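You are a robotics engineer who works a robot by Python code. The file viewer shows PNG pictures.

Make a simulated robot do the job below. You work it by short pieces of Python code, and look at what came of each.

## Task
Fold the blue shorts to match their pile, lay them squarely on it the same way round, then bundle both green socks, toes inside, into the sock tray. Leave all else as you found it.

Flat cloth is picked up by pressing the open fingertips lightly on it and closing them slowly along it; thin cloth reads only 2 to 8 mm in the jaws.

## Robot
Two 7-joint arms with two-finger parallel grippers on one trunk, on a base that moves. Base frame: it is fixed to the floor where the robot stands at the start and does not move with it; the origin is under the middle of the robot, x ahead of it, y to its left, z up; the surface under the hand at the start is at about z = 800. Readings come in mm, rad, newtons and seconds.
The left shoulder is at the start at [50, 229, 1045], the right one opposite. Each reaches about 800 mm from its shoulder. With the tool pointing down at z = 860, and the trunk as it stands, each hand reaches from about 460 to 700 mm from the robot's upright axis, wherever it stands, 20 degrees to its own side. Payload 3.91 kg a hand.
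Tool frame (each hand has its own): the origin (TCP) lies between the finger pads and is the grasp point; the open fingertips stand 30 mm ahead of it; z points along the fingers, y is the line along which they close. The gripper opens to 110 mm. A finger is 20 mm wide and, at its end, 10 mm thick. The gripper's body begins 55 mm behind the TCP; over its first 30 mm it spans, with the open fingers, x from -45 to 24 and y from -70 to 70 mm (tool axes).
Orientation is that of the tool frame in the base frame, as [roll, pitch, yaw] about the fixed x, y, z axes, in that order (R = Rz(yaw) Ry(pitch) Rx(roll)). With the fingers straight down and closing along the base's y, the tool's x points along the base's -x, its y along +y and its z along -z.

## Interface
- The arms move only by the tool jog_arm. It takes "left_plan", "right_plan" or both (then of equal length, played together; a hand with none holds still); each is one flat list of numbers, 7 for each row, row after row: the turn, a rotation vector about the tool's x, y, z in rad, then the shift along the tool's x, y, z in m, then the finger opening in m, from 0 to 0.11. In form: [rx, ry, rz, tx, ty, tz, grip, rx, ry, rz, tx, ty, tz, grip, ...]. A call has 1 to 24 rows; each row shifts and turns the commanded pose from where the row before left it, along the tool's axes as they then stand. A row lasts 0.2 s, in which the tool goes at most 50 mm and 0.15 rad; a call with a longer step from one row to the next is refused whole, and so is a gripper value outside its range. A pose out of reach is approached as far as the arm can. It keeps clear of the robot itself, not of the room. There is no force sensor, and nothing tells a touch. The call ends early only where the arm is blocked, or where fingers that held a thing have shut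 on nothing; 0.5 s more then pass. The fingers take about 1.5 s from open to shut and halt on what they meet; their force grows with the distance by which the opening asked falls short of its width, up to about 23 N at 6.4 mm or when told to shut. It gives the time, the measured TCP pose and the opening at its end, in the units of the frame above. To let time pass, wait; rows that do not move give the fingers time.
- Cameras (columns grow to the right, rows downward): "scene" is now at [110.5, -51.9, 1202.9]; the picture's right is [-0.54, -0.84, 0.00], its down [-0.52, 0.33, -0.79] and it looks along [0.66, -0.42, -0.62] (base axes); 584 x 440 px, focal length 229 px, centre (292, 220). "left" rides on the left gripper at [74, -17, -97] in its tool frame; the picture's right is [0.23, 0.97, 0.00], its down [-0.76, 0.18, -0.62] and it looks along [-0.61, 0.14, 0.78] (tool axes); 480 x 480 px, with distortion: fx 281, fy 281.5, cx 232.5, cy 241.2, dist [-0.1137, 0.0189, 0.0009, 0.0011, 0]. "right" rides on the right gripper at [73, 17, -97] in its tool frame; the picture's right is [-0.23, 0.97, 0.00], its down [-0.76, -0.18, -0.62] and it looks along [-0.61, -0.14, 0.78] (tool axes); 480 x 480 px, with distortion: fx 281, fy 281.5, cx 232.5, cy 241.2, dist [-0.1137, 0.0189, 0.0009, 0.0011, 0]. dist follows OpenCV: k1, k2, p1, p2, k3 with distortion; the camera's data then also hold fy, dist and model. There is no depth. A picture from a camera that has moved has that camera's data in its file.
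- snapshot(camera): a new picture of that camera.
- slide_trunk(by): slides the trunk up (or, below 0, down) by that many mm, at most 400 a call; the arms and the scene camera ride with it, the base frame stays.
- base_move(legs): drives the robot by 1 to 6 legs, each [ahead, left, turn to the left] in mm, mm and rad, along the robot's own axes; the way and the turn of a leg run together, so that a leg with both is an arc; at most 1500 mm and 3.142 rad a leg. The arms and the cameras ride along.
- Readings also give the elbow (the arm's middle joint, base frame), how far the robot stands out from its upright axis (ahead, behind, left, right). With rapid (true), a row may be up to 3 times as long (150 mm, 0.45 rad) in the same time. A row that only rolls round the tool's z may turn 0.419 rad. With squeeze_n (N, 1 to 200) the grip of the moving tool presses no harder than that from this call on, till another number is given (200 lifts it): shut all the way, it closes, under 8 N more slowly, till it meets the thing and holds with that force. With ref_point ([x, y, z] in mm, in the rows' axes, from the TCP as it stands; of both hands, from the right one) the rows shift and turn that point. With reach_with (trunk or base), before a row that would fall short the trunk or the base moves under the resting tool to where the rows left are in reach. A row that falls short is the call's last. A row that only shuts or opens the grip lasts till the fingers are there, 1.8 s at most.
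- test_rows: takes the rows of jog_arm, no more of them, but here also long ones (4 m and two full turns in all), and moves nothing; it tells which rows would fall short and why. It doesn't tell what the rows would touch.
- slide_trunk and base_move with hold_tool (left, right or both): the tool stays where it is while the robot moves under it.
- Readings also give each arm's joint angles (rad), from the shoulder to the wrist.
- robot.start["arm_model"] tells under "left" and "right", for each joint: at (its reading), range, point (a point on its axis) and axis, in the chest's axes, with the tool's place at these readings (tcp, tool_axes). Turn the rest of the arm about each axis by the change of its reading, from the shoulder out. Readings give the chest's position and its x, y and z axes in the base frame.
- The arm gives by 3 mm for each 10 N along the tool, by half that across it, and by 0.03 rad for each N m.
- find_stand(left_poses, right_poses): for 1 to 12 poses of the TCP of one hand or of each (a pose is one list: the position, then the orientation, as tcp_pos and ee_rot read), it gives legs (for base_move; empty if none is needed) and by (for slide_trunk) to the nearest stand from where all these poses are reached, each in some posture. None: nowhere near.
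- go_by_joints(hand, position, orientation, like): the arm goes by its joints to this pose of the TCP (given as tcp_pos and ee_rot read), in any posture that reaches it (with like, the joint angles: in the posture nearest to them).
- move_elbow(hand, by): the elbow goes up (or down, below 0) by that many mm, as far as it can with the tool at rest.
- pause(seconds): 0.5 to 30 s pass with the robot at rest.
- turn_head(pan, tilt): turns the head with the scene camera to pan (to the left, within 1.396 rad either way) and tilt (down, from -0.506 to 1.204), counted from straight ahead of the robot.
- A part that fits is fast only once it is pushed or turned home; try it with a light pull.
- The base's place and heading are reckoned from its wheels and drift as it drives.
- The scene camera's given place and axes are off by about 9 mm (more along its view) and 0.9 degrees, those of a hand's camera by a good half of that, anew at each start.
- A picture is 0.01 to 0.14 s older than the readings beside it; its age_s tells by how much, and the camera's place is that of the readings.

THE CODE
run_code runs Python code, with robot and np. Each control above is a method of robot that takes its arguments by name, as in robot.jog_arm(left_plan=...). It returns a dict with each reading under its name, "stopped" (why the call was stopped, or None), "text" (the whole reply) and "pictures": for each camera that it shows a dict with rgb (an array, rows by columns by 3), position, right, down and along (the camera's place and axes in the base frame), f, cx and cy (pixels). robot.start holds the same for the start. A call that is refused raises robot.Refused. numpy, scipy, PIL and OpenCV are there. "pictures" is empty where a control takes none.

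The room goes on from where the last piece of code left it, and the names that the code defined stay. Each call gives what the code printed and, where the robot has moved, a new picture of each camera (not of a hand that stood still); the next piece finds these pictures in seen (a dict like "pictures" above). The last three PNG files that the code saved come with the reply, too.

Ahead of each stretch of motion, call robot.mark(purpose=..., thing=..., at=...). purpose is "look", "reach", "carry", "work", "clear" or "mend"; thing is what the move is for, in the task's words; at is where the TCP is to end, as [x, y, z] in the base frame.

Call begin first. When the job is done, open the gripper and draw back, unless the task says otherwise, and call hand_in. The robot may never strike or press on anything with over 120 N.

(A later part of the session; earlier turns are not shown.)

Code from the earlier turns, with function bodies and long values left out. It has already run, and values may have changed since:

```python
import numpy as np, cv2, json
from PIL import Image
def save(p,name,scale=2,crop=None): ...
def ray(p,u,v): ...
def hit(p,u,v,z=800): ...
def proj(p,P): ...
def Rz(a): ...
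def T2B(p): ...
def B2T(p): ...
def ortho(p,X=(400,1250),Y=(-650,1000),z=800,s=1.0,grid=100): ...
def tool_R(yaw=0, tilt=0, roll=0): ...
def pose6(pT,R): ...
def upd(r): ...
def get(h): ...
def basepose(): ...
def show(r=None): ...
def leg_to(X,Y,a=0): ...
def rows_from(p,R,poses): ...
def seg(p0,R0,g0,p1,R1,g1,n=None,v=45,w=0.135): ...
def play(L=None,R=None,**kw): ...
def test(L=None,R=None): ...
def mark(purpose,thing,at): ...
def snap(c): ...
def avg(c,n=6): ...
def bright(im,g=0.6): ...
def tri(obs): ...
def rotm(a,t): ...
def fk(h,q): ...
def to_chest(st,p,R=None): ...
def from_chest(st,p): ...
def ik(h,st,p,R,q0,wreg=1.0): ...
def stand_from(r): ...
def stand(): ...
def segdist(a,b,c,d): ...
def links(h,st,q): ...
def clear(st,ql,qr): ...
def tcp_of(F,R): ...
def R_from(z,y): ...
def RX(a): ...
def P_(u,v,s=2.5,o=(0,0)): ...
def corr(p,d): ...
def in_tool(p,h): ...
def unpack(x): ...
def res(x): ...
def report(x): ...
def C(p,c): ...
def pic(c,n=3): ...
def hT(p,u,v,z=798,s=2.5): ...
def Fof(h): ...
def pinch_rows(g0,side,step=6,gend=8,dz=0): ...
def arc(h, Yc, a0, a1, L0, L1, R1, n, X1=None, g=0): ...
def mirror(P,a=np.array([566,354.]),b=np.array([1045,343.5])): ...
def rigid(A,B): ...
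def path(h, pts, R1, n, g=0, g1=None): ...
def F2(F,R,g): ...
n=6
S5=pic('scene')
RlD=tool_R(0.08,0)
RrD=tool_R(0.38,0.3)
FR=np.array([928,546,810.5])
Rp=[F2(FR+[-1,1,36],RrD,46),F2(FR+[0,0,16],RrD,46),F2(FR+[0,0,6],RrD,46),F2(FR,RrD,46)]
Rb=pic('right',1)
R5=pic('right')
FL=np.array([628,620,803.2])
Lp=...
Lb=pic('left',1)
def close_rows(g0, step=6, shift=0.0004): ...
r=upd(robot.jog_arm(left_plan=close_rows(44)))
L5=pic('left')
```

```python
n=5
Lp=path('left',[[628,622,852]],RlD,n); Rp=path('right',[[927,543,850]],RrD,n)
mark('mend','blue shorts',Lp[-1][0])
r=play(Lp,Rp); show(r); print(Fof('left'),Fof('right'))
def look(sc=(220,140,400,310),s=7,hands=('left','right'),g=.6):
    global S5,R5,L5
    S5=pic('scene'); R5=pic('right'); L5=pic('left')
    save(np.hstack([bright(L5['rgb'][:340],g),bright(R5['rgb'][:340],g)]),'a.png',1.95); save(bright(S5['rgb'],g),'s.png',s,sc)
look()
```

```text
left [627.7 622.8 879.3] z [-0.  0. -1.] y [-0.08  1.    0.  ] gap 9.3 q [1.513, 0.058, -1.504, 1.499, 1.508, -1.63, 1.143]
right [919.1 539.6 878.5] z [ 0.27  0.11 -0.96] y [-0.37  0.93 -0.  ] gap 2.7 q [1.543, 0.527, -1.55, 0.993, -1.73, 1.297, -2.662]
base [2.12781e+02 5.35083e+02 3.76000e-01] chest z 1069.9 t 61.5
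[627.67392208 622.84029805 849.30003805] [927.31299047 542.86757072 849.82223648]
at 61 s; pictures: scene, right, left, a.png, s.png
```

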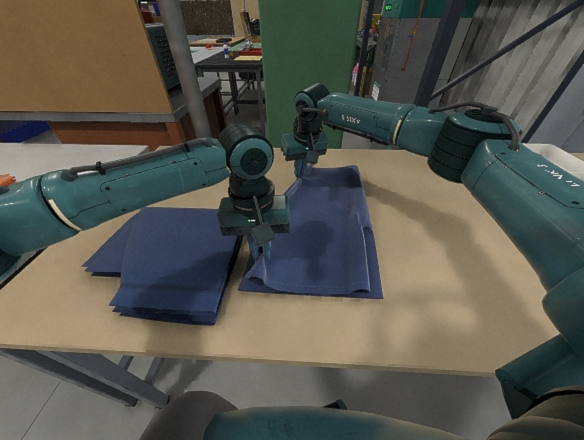

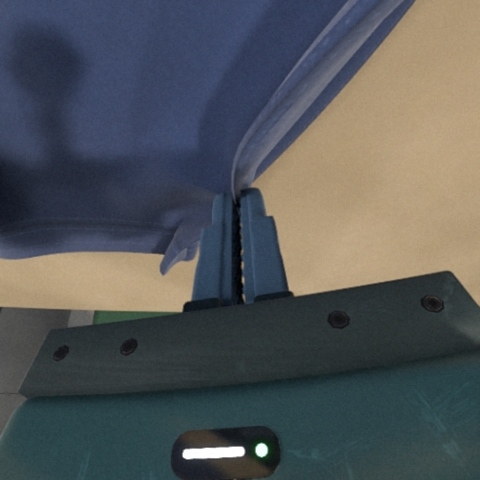

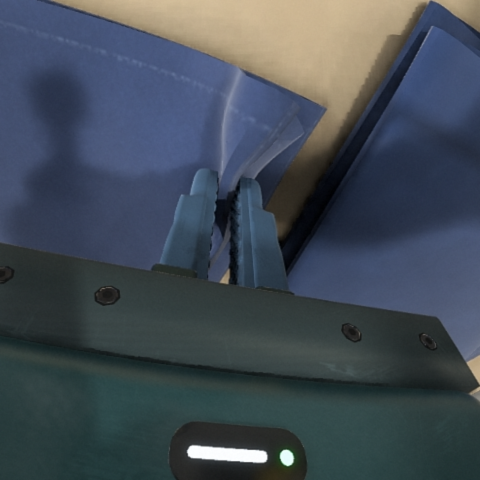

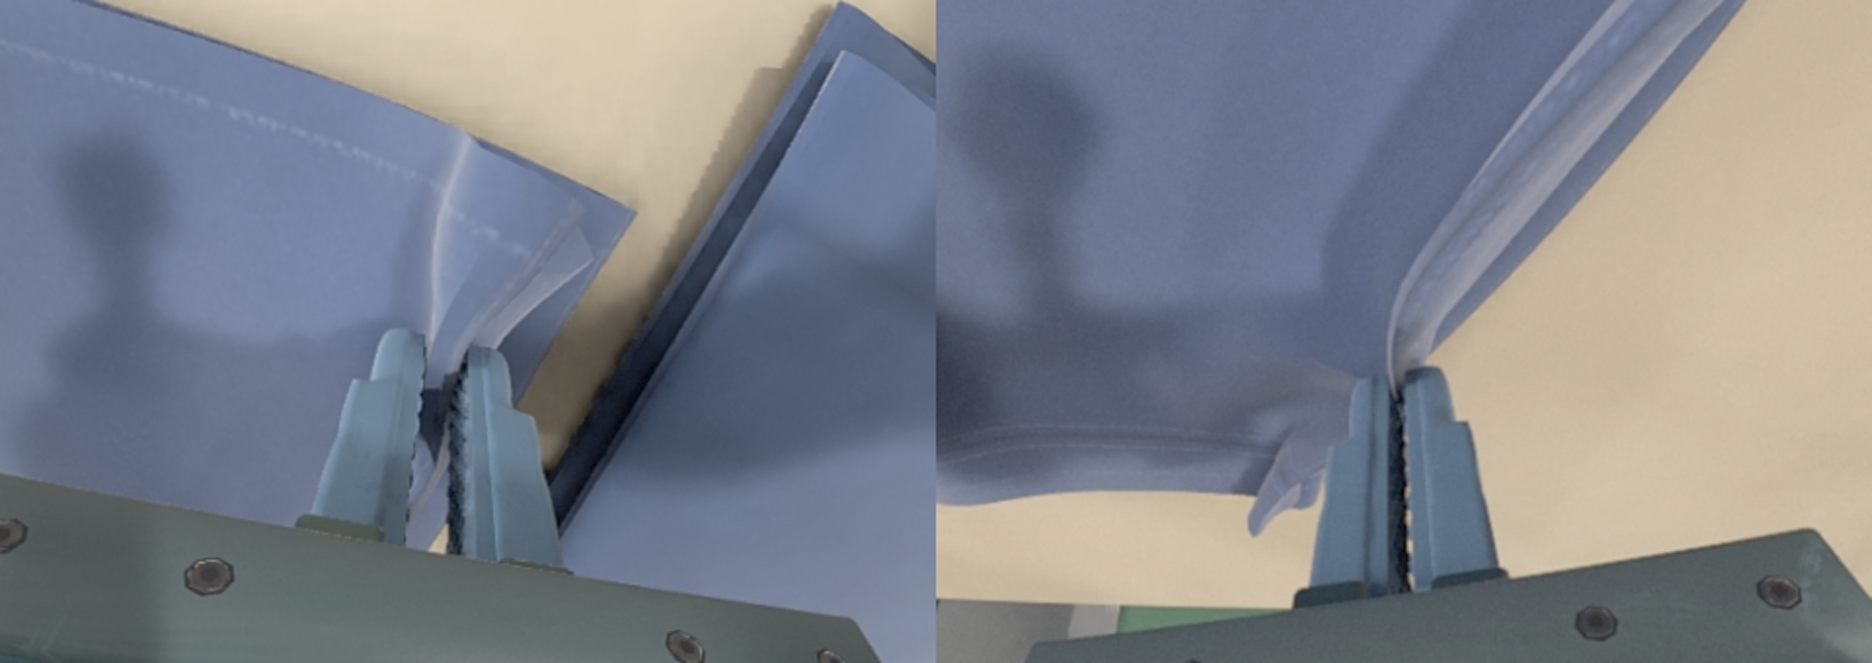

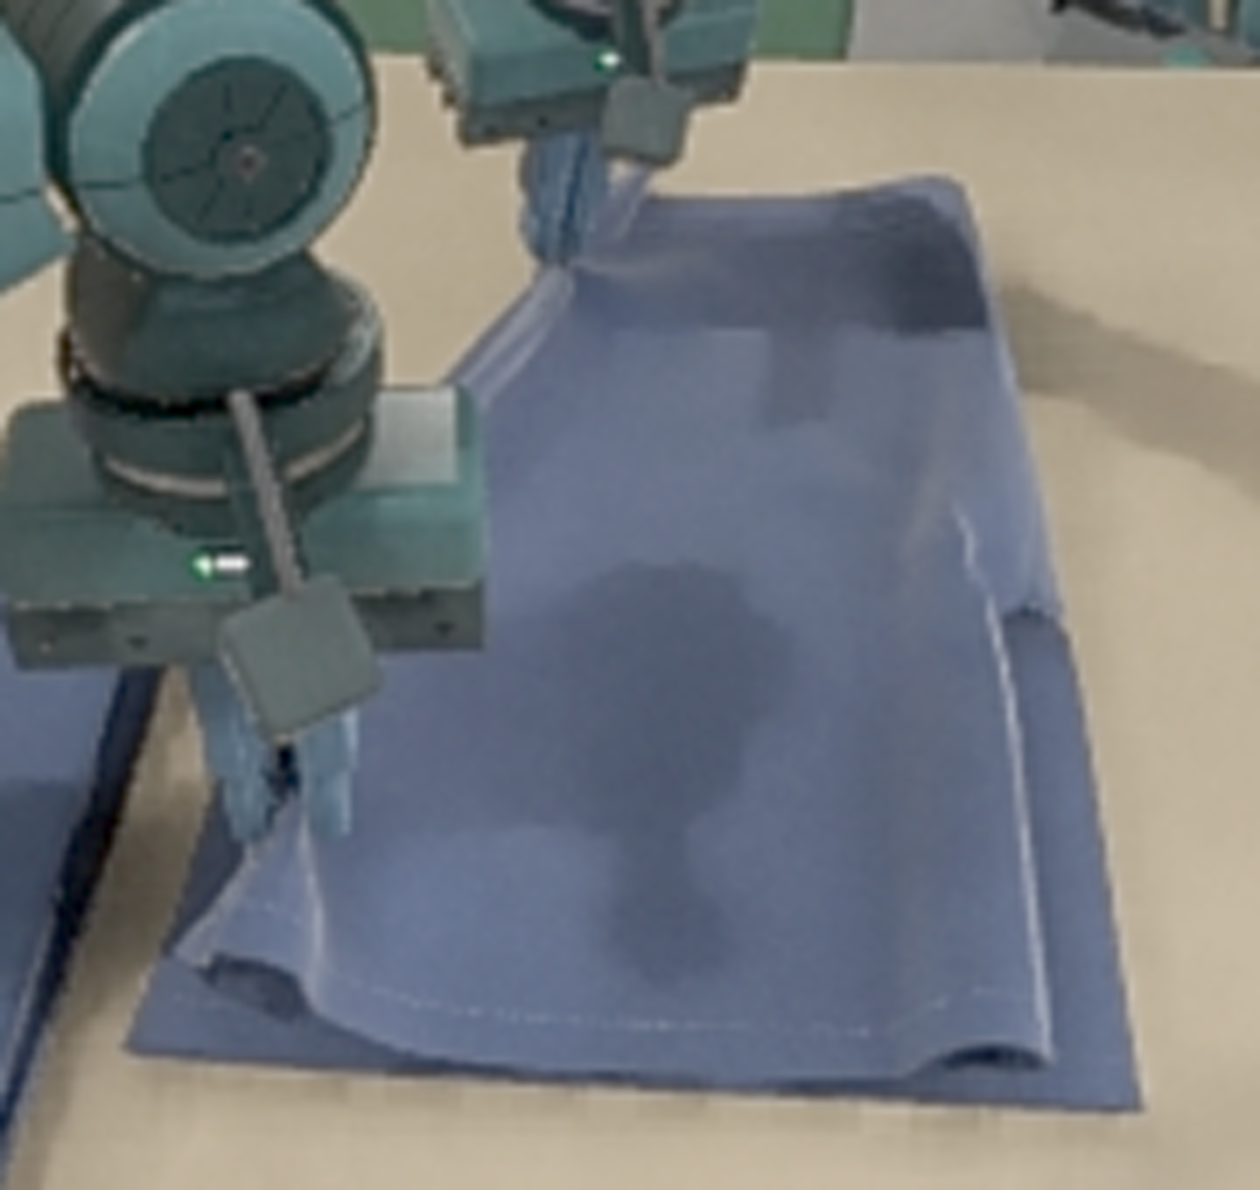

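```python
RrE=RX(-0.62)@tool_R(0.15,0.55)
FRn=Fof('right'); Rr0=get('right')[1]
Lp=path('left',[[627,624,811]],RlD,3)+[F2([627,624,811],RlD,0),F2([627,628,812],RlD,18),F2([627,634,813],RlD,32),F2([627,640,816],RlD,44)]
RlE=tool_R(0,0)
Lp+=[F2([627,644,835],RlD,46)]+seg(tcp_of([627,644,835],RlD),RlD,46,tcp_of([610,775,915],RlE),RlE,50,5)
Rp=[F2(FRn,Rr0,0)]*8+path('right',[[927,551,838],[926,558,816]],RrE,7)
Rp+=[F2([926,558,816],RrE,0),F2([926,560,818],RrE,14),F2([926,566,821],RrE,26),F2([926,582,828],RrE,30)]
RrF=tool_R(0.0,0.5)
Rp+=seg(tcp_of([926,582,828],RrE),RrE,30,tcp_of([950,560,920],RrF),RrF,45,5)
print(len(Lp),len(Rp),test(Lp+[Lp[-1]]*(len(Rp)-len(Lp)),Rp))
```

```text
13 24 every row is in reach
at 61 s; pictures: scene
```

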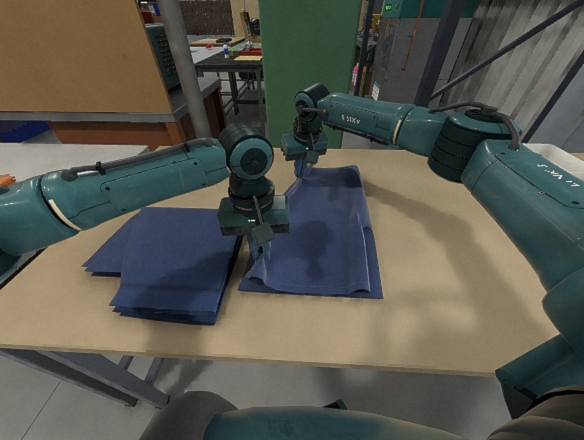

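```python
mark('mend','blue shorts',Rp[14][0])
r=play(Lp,Rp[:15]); show(r); print(Fof('left'),Fof('right'))
look()
```

```text
left [609.  774.6 945.8] z [-0.  0. -1.] y [-0.01  1.    0.  ] gap 48.5 q [1.609, 0.464, -1.419, 1.67, 1.623, -1.74, 0.845]
right [910.3 571.  837.9] z [ 0.52 -0.43 -0.74] y [-0.15  0.8  -0.58] gap 2.7 q [1.525, 0.178, -1.874, 0.841, -2.131, 1.473, -2.309]
base [2.12873e+02 5.35121e+02 3.76000e-01] chest z 1071.7 t 65.0
[608.90224918 774.71128177 915.80043361] [925.89004554 557.97214089 815.80652781]
at 65 s; pictures: scene, right, left, a.png, s.png
```

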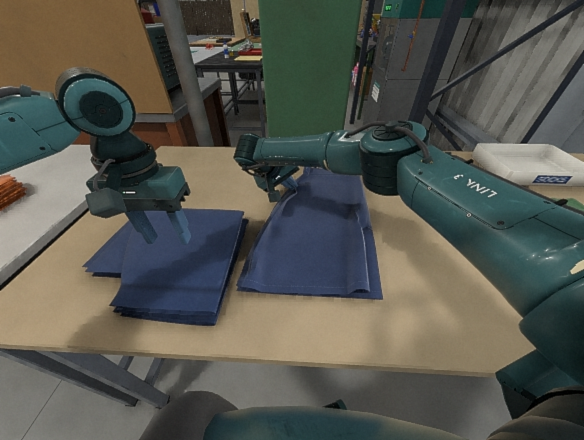

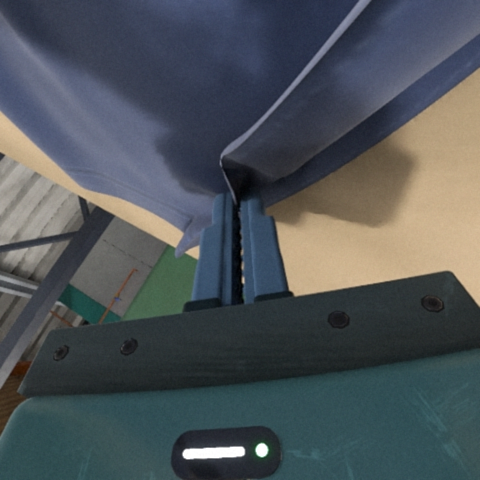

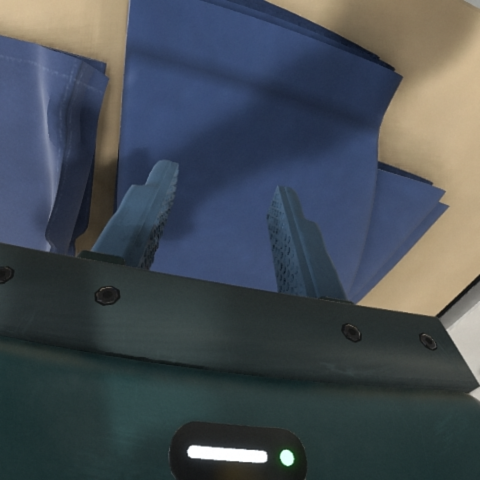

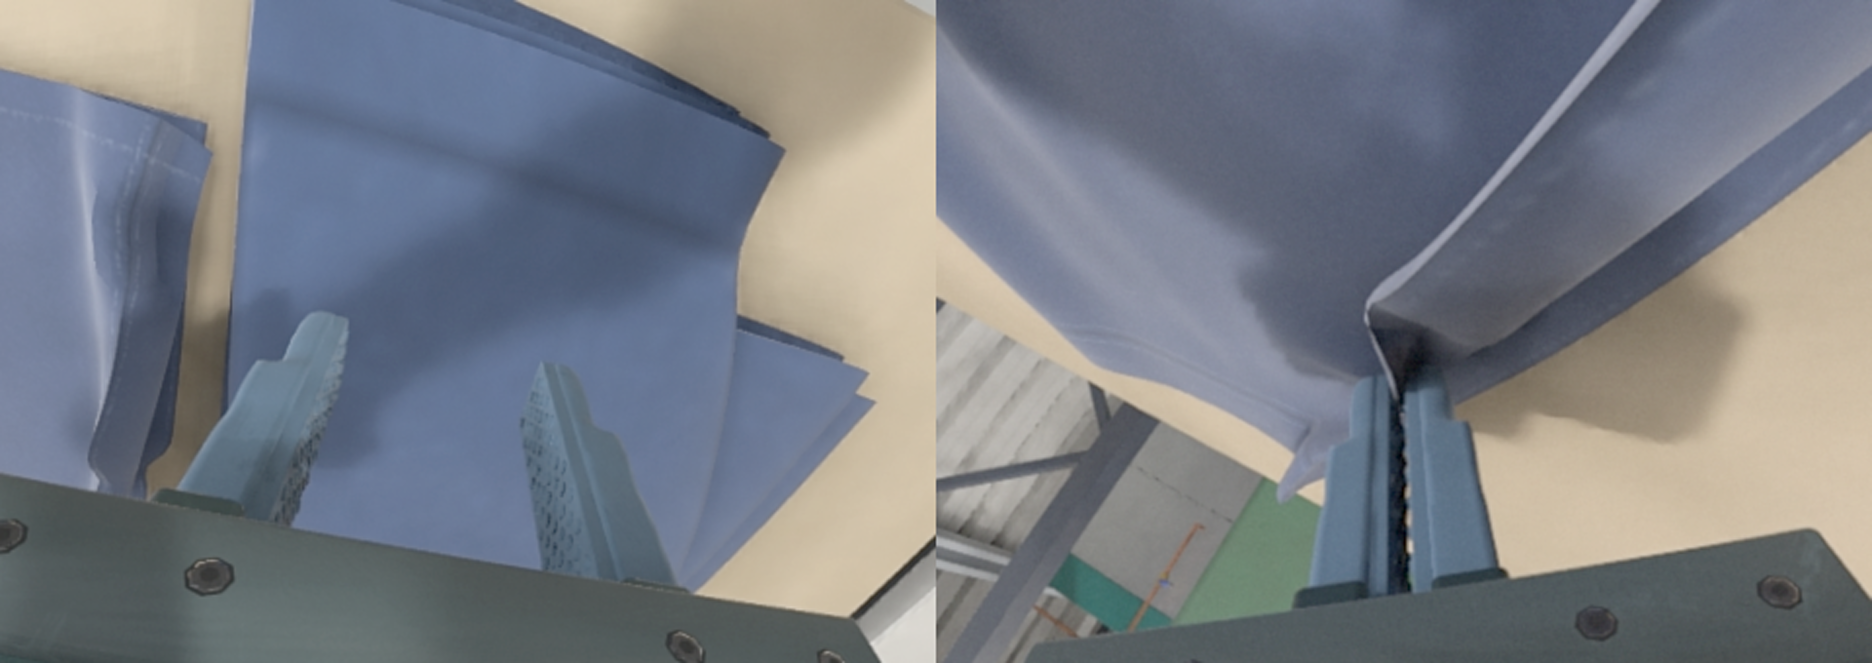

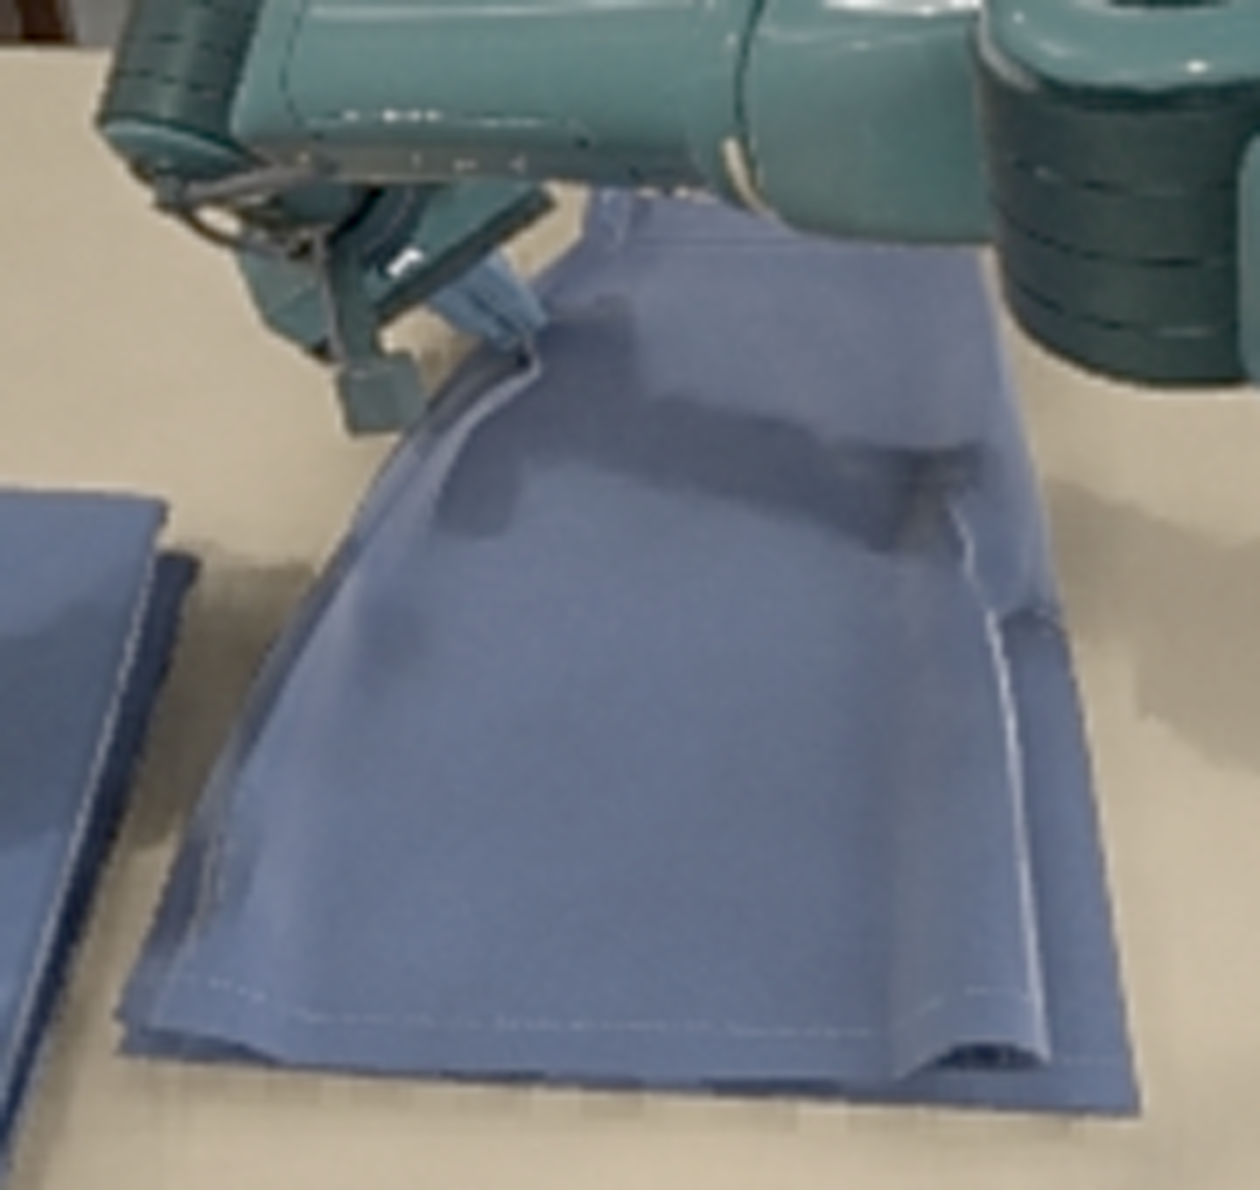

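```python
RrE2=RX(-0.66)@tool_R(0.25,0.42)
Rp=path('right',[[929,572,814]],RrE2,3)
Rp+=[F2([929,572,814],RrE2,0),F2([929,575,816],RrE2,14),F2([929,582,819],RrE2,24),F2([929,598,826],RrE2,28)]
RrF=tool_R(0.0,0.45)
Rp+=seg(tcp_of([929,598,826],RrE2),RrE2,28,tcp_of([985,470,925],RrF),RrF,45,7)
print(test(None,Rp))
mark('mend','blue shorts',Rp[2][0])
r=play(None,Rp); show(r); print(Fof('left'),Fof('right'))
look()
Image.fromarray(np.hstack([bright(ortho(p,X=(500,1100),Y=(280,720),s=1.45,grid=50,z=806),.6) for p in (S5,L5,R5)])).save('o.png')
```

```text
right hand would fall short: row 6, 7 (row 6: joint 4 at its end (1 is at the shoulder); short by 7.0 mm and 0.0 rad; another posture of the arm reaches the last pose; with reach_with the robot looks for a place from which the rows are in reach)
left [608.9 774.7 945.7] z [-0.  0. -1.] y [-0.01  1.    0.  ] gap 48.5 q [1.609, 0.464, -1.419, 1.669, 1.623, -1.74, 0.845]
right [916.3 589.4 841. ] z [ 0.4  -0.48 -0.78] y [-0.25  0.76 -0.6 ] gap 24.0 q [1.443, -0.199, -1.915, 0.065, -1.943, 1.422, -2.794]
base [2.12873e+02 5.35121e+02 3.76000e-01] chest z 1071.3 t 66.6
[608.7714687  774.76510061 915.70043361] [928.19833849 574.96872891 817.54442094]
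at 67 s; pictures: scene, right, a.png, s.png, o.png
```

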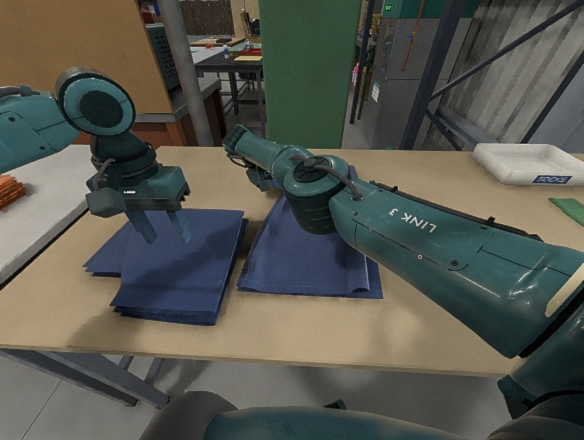

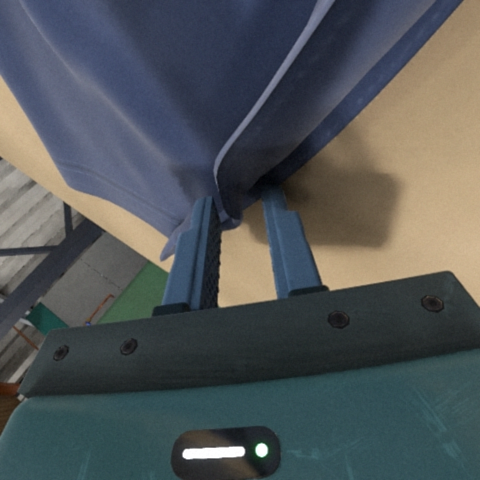

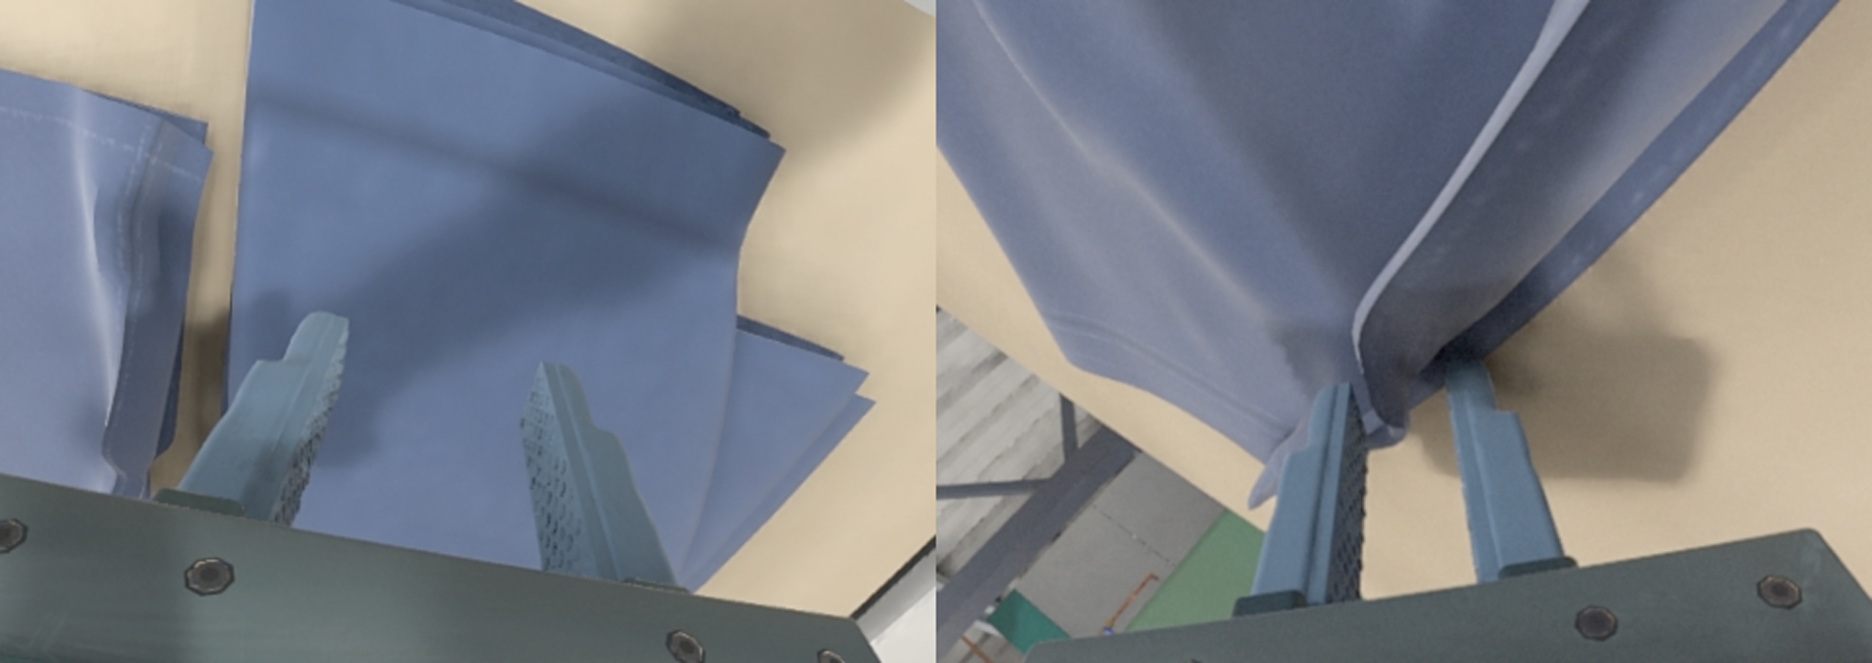

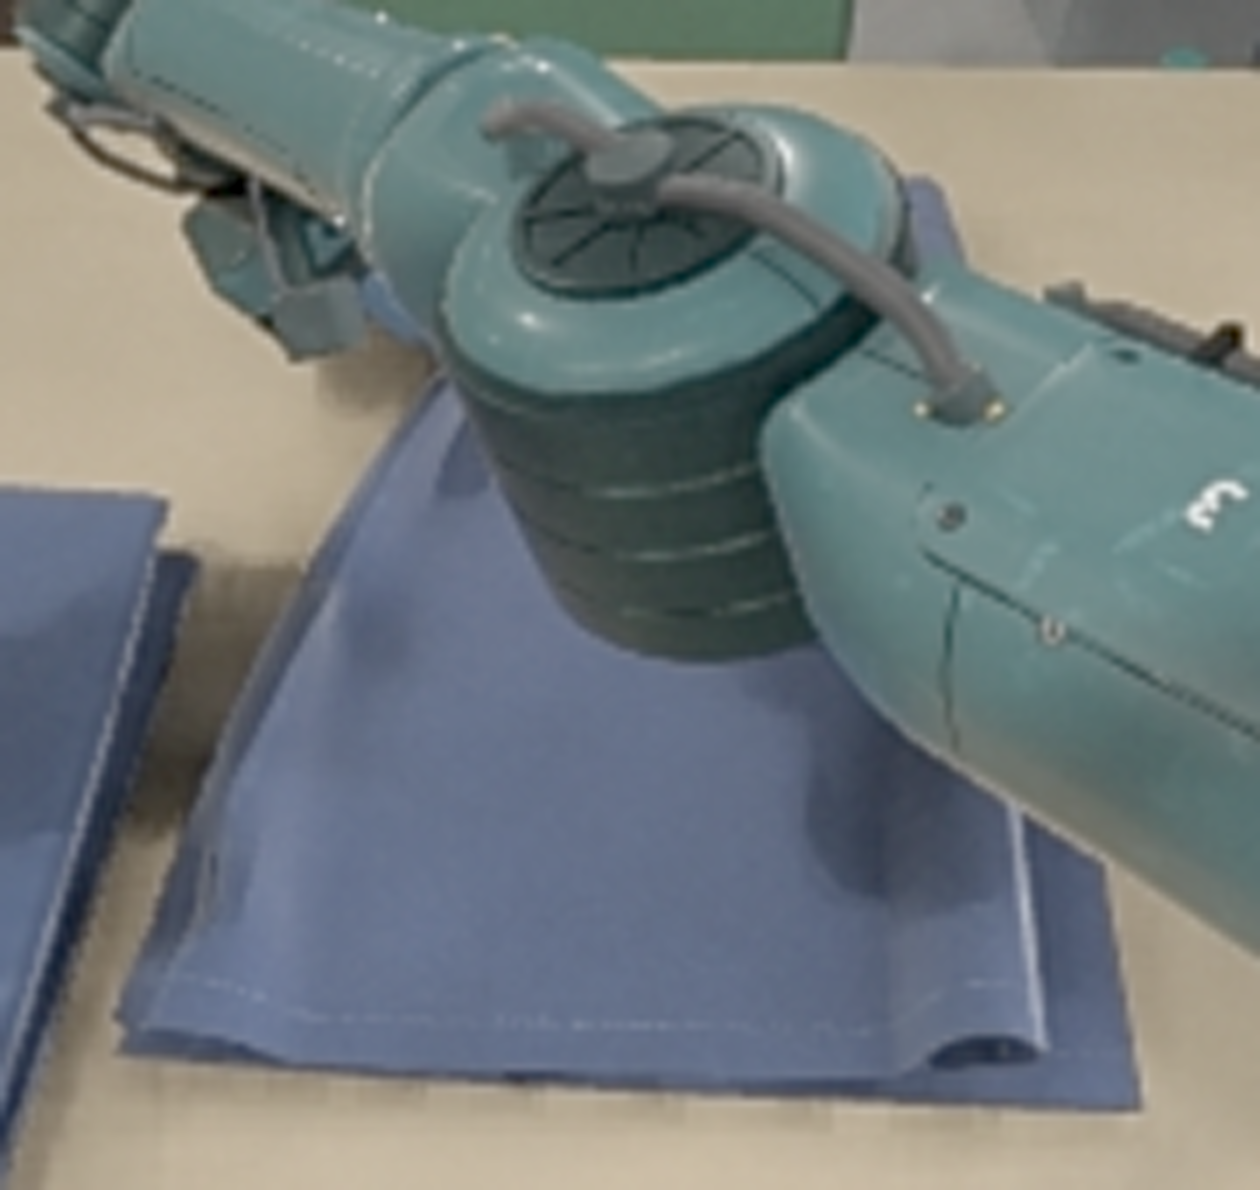

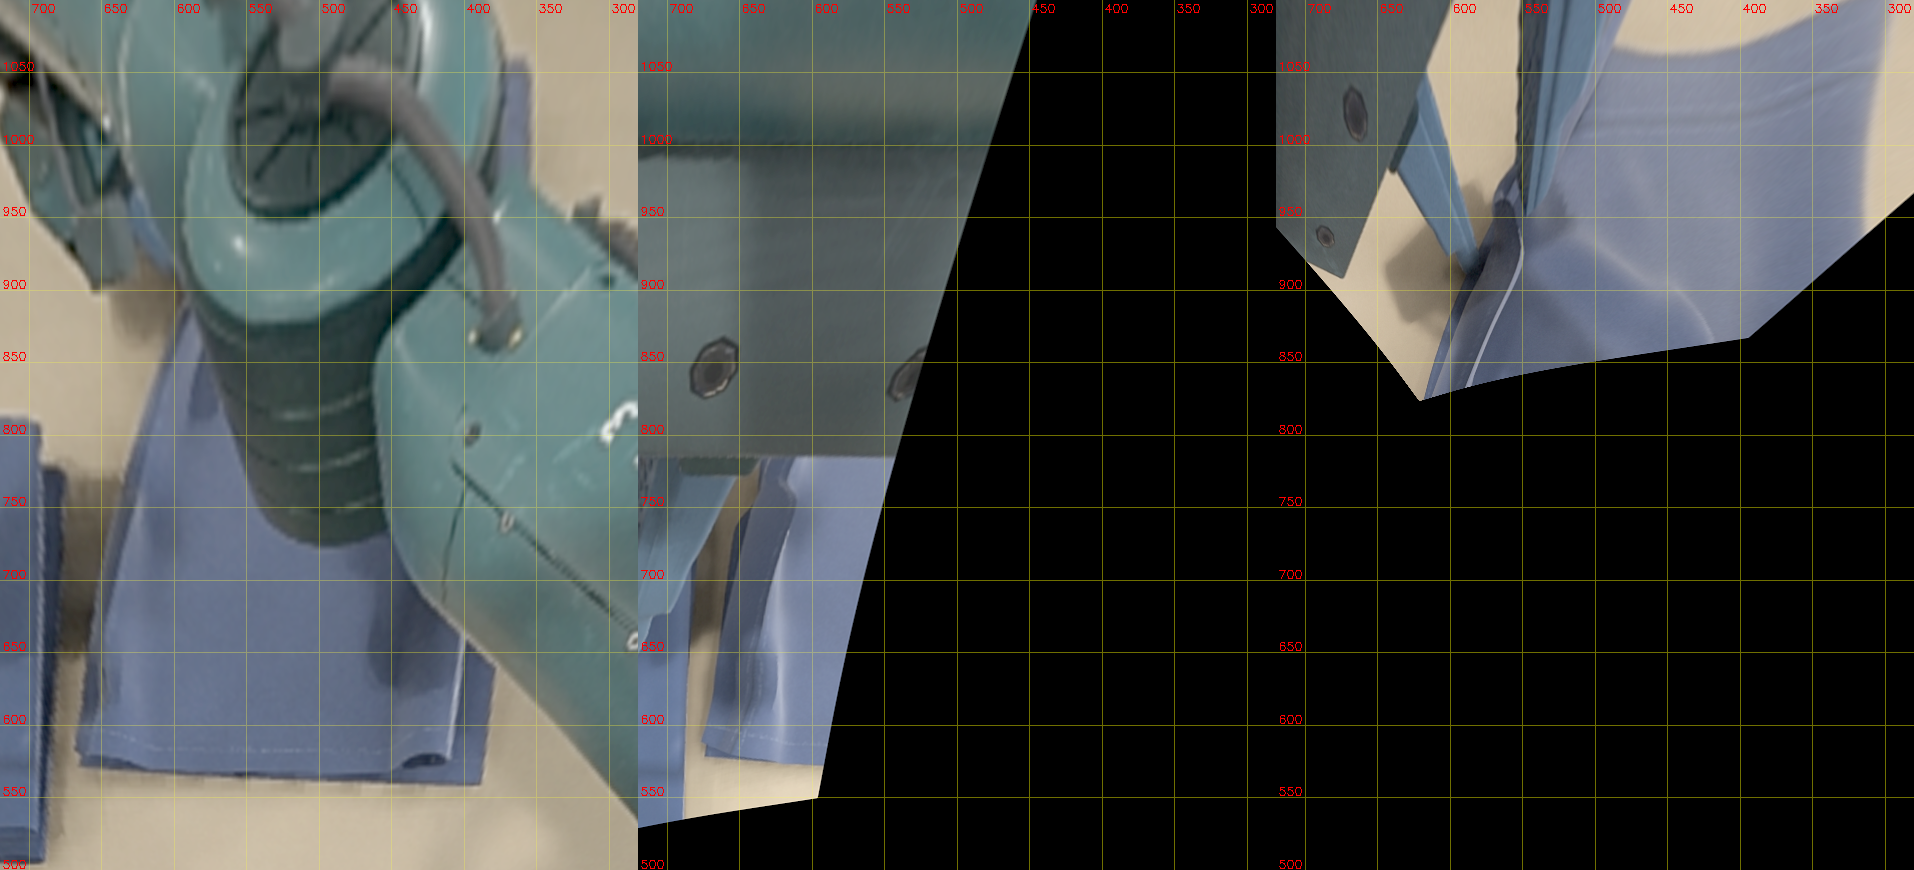

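```python
def go(L=None,R=None,**kw):
    n=max(len(L or []),len(R or []))
    pad=lambda ps: None if not ps else list(ps)+[ps[-1]]*(n-len(ps))
    L,R=pad(L),pad(R)
    t=test(L and L[:24],R and R[:24])
    if 'every row is in reach' not in t: print('NOT RUN:',t); return None
    r=play(L,R,**kw); show(r); print('F',Fof('left').round(1),Fof('right').round(1)); return r
RrG=RX(-0.15)@tool_R(0.35,0.4)
Rp=path('right',[[928,580,813]],RrG,5,g=24)+[F2([932,592,812],RrG,24),F2([937,604,812],RrG,24),F2([940,614,820],RrG,24)]
RrF=tool_R(0.0,0.45)
Rp+=[F2([944,610,850],RrG,24)]+seg(tcp_of([944,610,850],RrG),RrG,24,tcp_of([985,470,935],RrF),RrF,45,5)
mark('mend','blue shorts',Rp[6][0])
r=go(None,Rp)
look()
Image.fromarray(np.hstack([bright(ortho(p,X=(500,1100),Y=(280,720),s=1.45,grid=50,z=806),.6) for p in (S5,L5,R5)])).save('o.png')
```

```text
left [608.9 774.8 945.5] z [-0.  0. -1.] y [-0.01  1.    0.  ] gap 48.5 q [1.611, 0.464, -1.417, 1.669, 1.625, -1.742, 0.845]
right [972.7 470.5 961.4] z [ 0.43  0.01 -0.9 ] y [-0.    1.    0.01] gap 44.6 q [1.679, 0.574, -1.564, 0.894, -1.826, 1.333, -2.431]
base [2.12781e+02 5.35083e+02 3.76000e-01] chest z 1070.2 t 70.1
F [608.8 774.9 915.5] [985.7 470.7 934.3]
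at 70 s; pictures: scene, right, a.png, s.png, o.png
```

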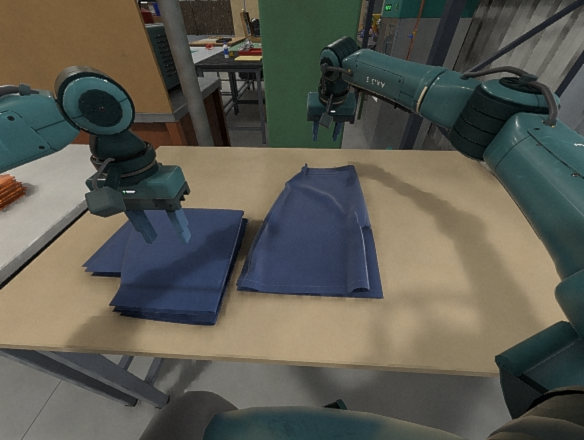

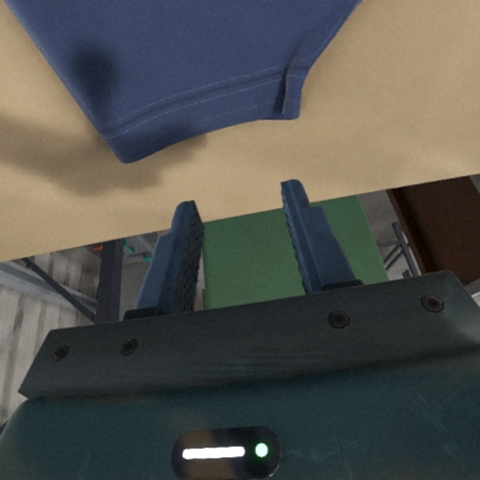

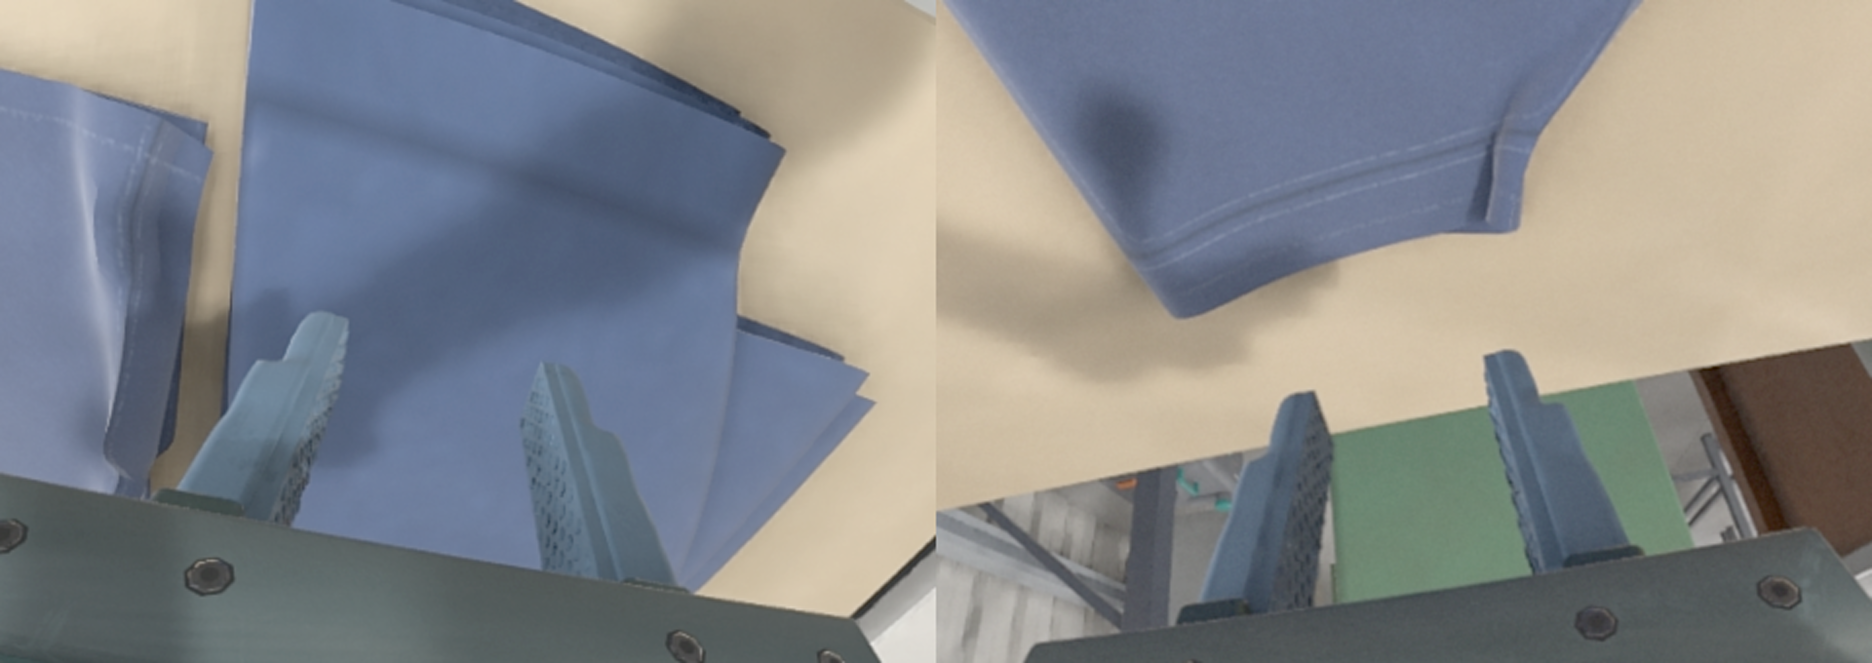

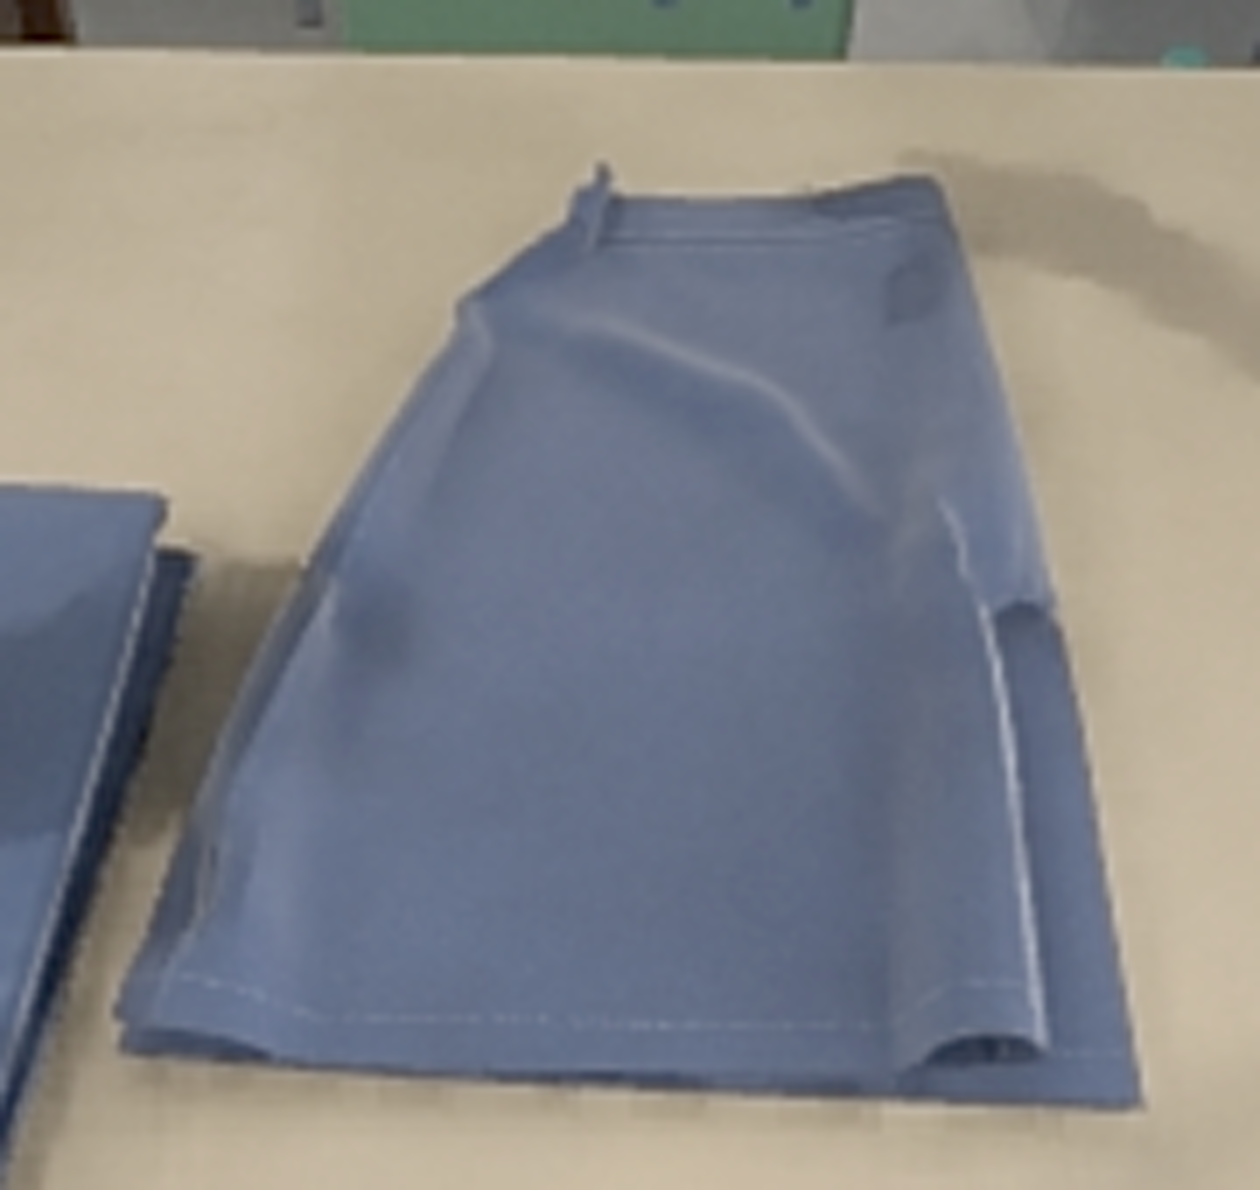

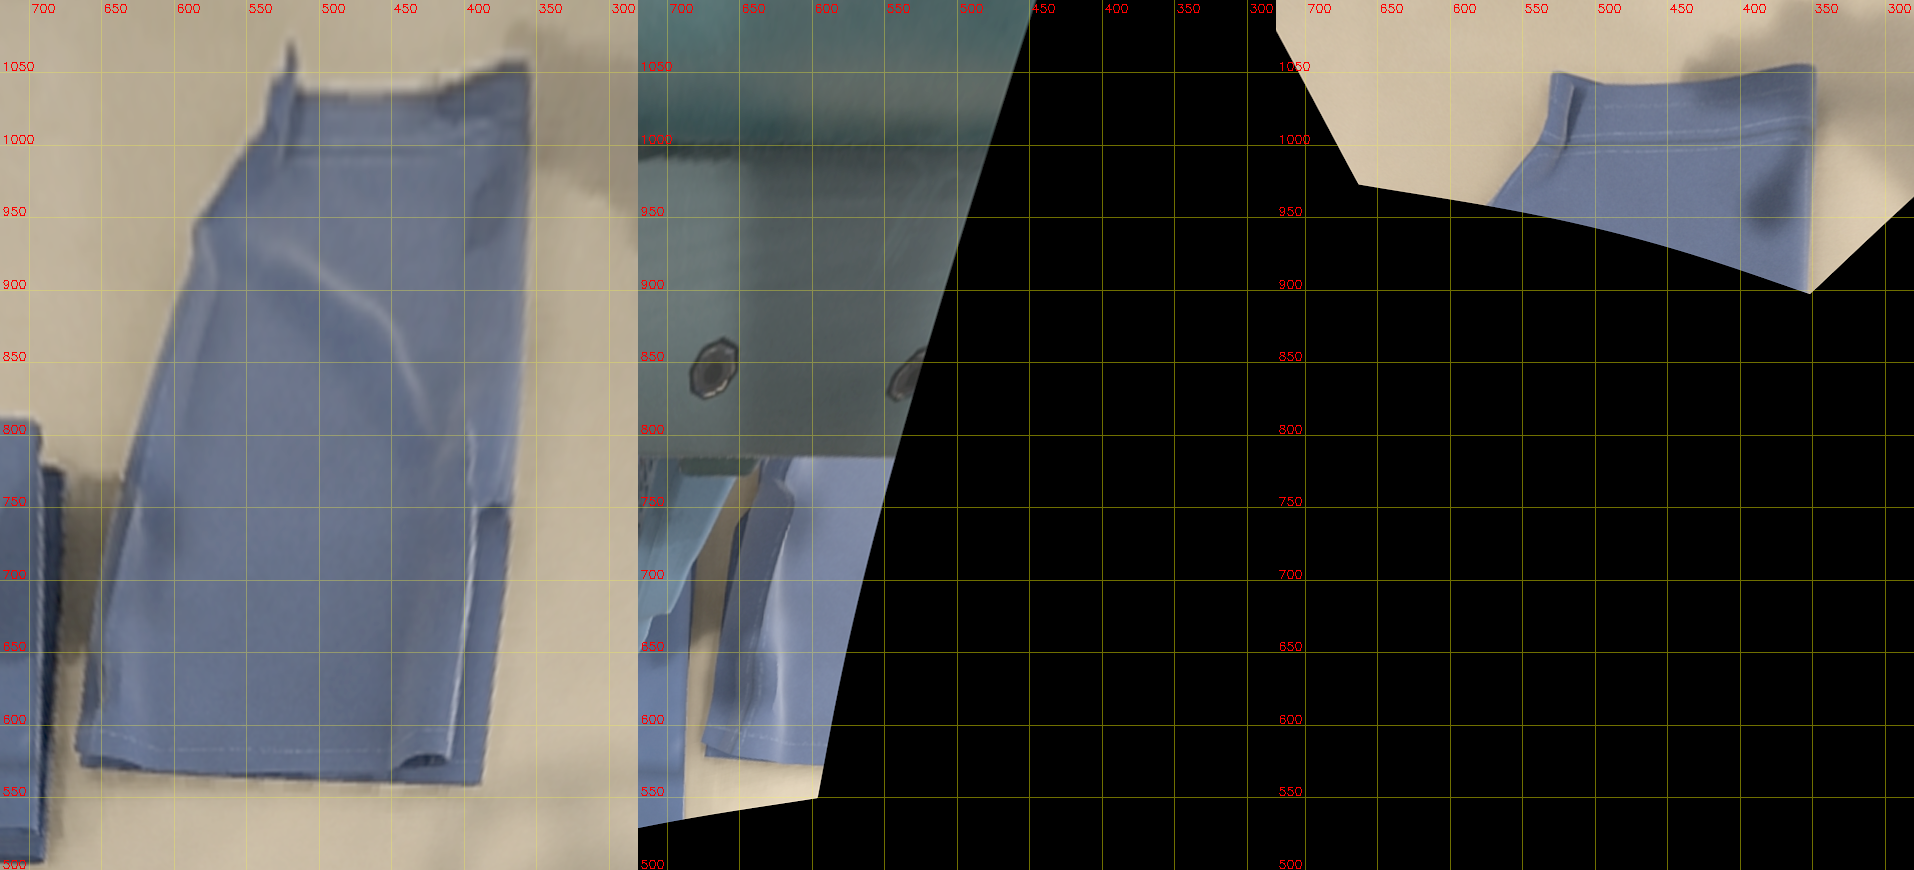

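```python
mark('reach','blue shorts',[1005,440,880])
lg=leg_to(262,442,-0.03); print(lg)
r=upd(robot.base_move(legs=[lg])); show(r)
r=upd(robot.turn_head(pan=0.0,tilt=0.75))
look((160,130,400,330),6)
Image.fromarray(np.hstack([bright(ortho(p,X=(440,1100),Y=(280,720),s=1.45,grid=50,z=806),.6) for p in (S5,L5)])).save('o.png')
```

```text
[32.68563595138803, -100.85728425726047, -0.406]
left [721.5 500.9 945.5] z [-0.  0. -1.] y [0.4  0.92 0.  ] gap 48.5 q [1.611, 0.464, -1.419, 1.669, 1.625, -1.742, 0.845]
right [932.1  75.5 960.5] z [ 0.4  -0.17 -0.9 ] y [0.4  0.92 0.  ] gap 44.6 q [1.677, 0.572, -1.564, 0.888, -1.826, 1.332, -2.435]
base [ 2.59670e+02  4.36647e+02 -4.50000e-02] chest z 1070.3 t 72.0
at 73 s; pictures: scene, right, left, a.png, s.png, o.png
```

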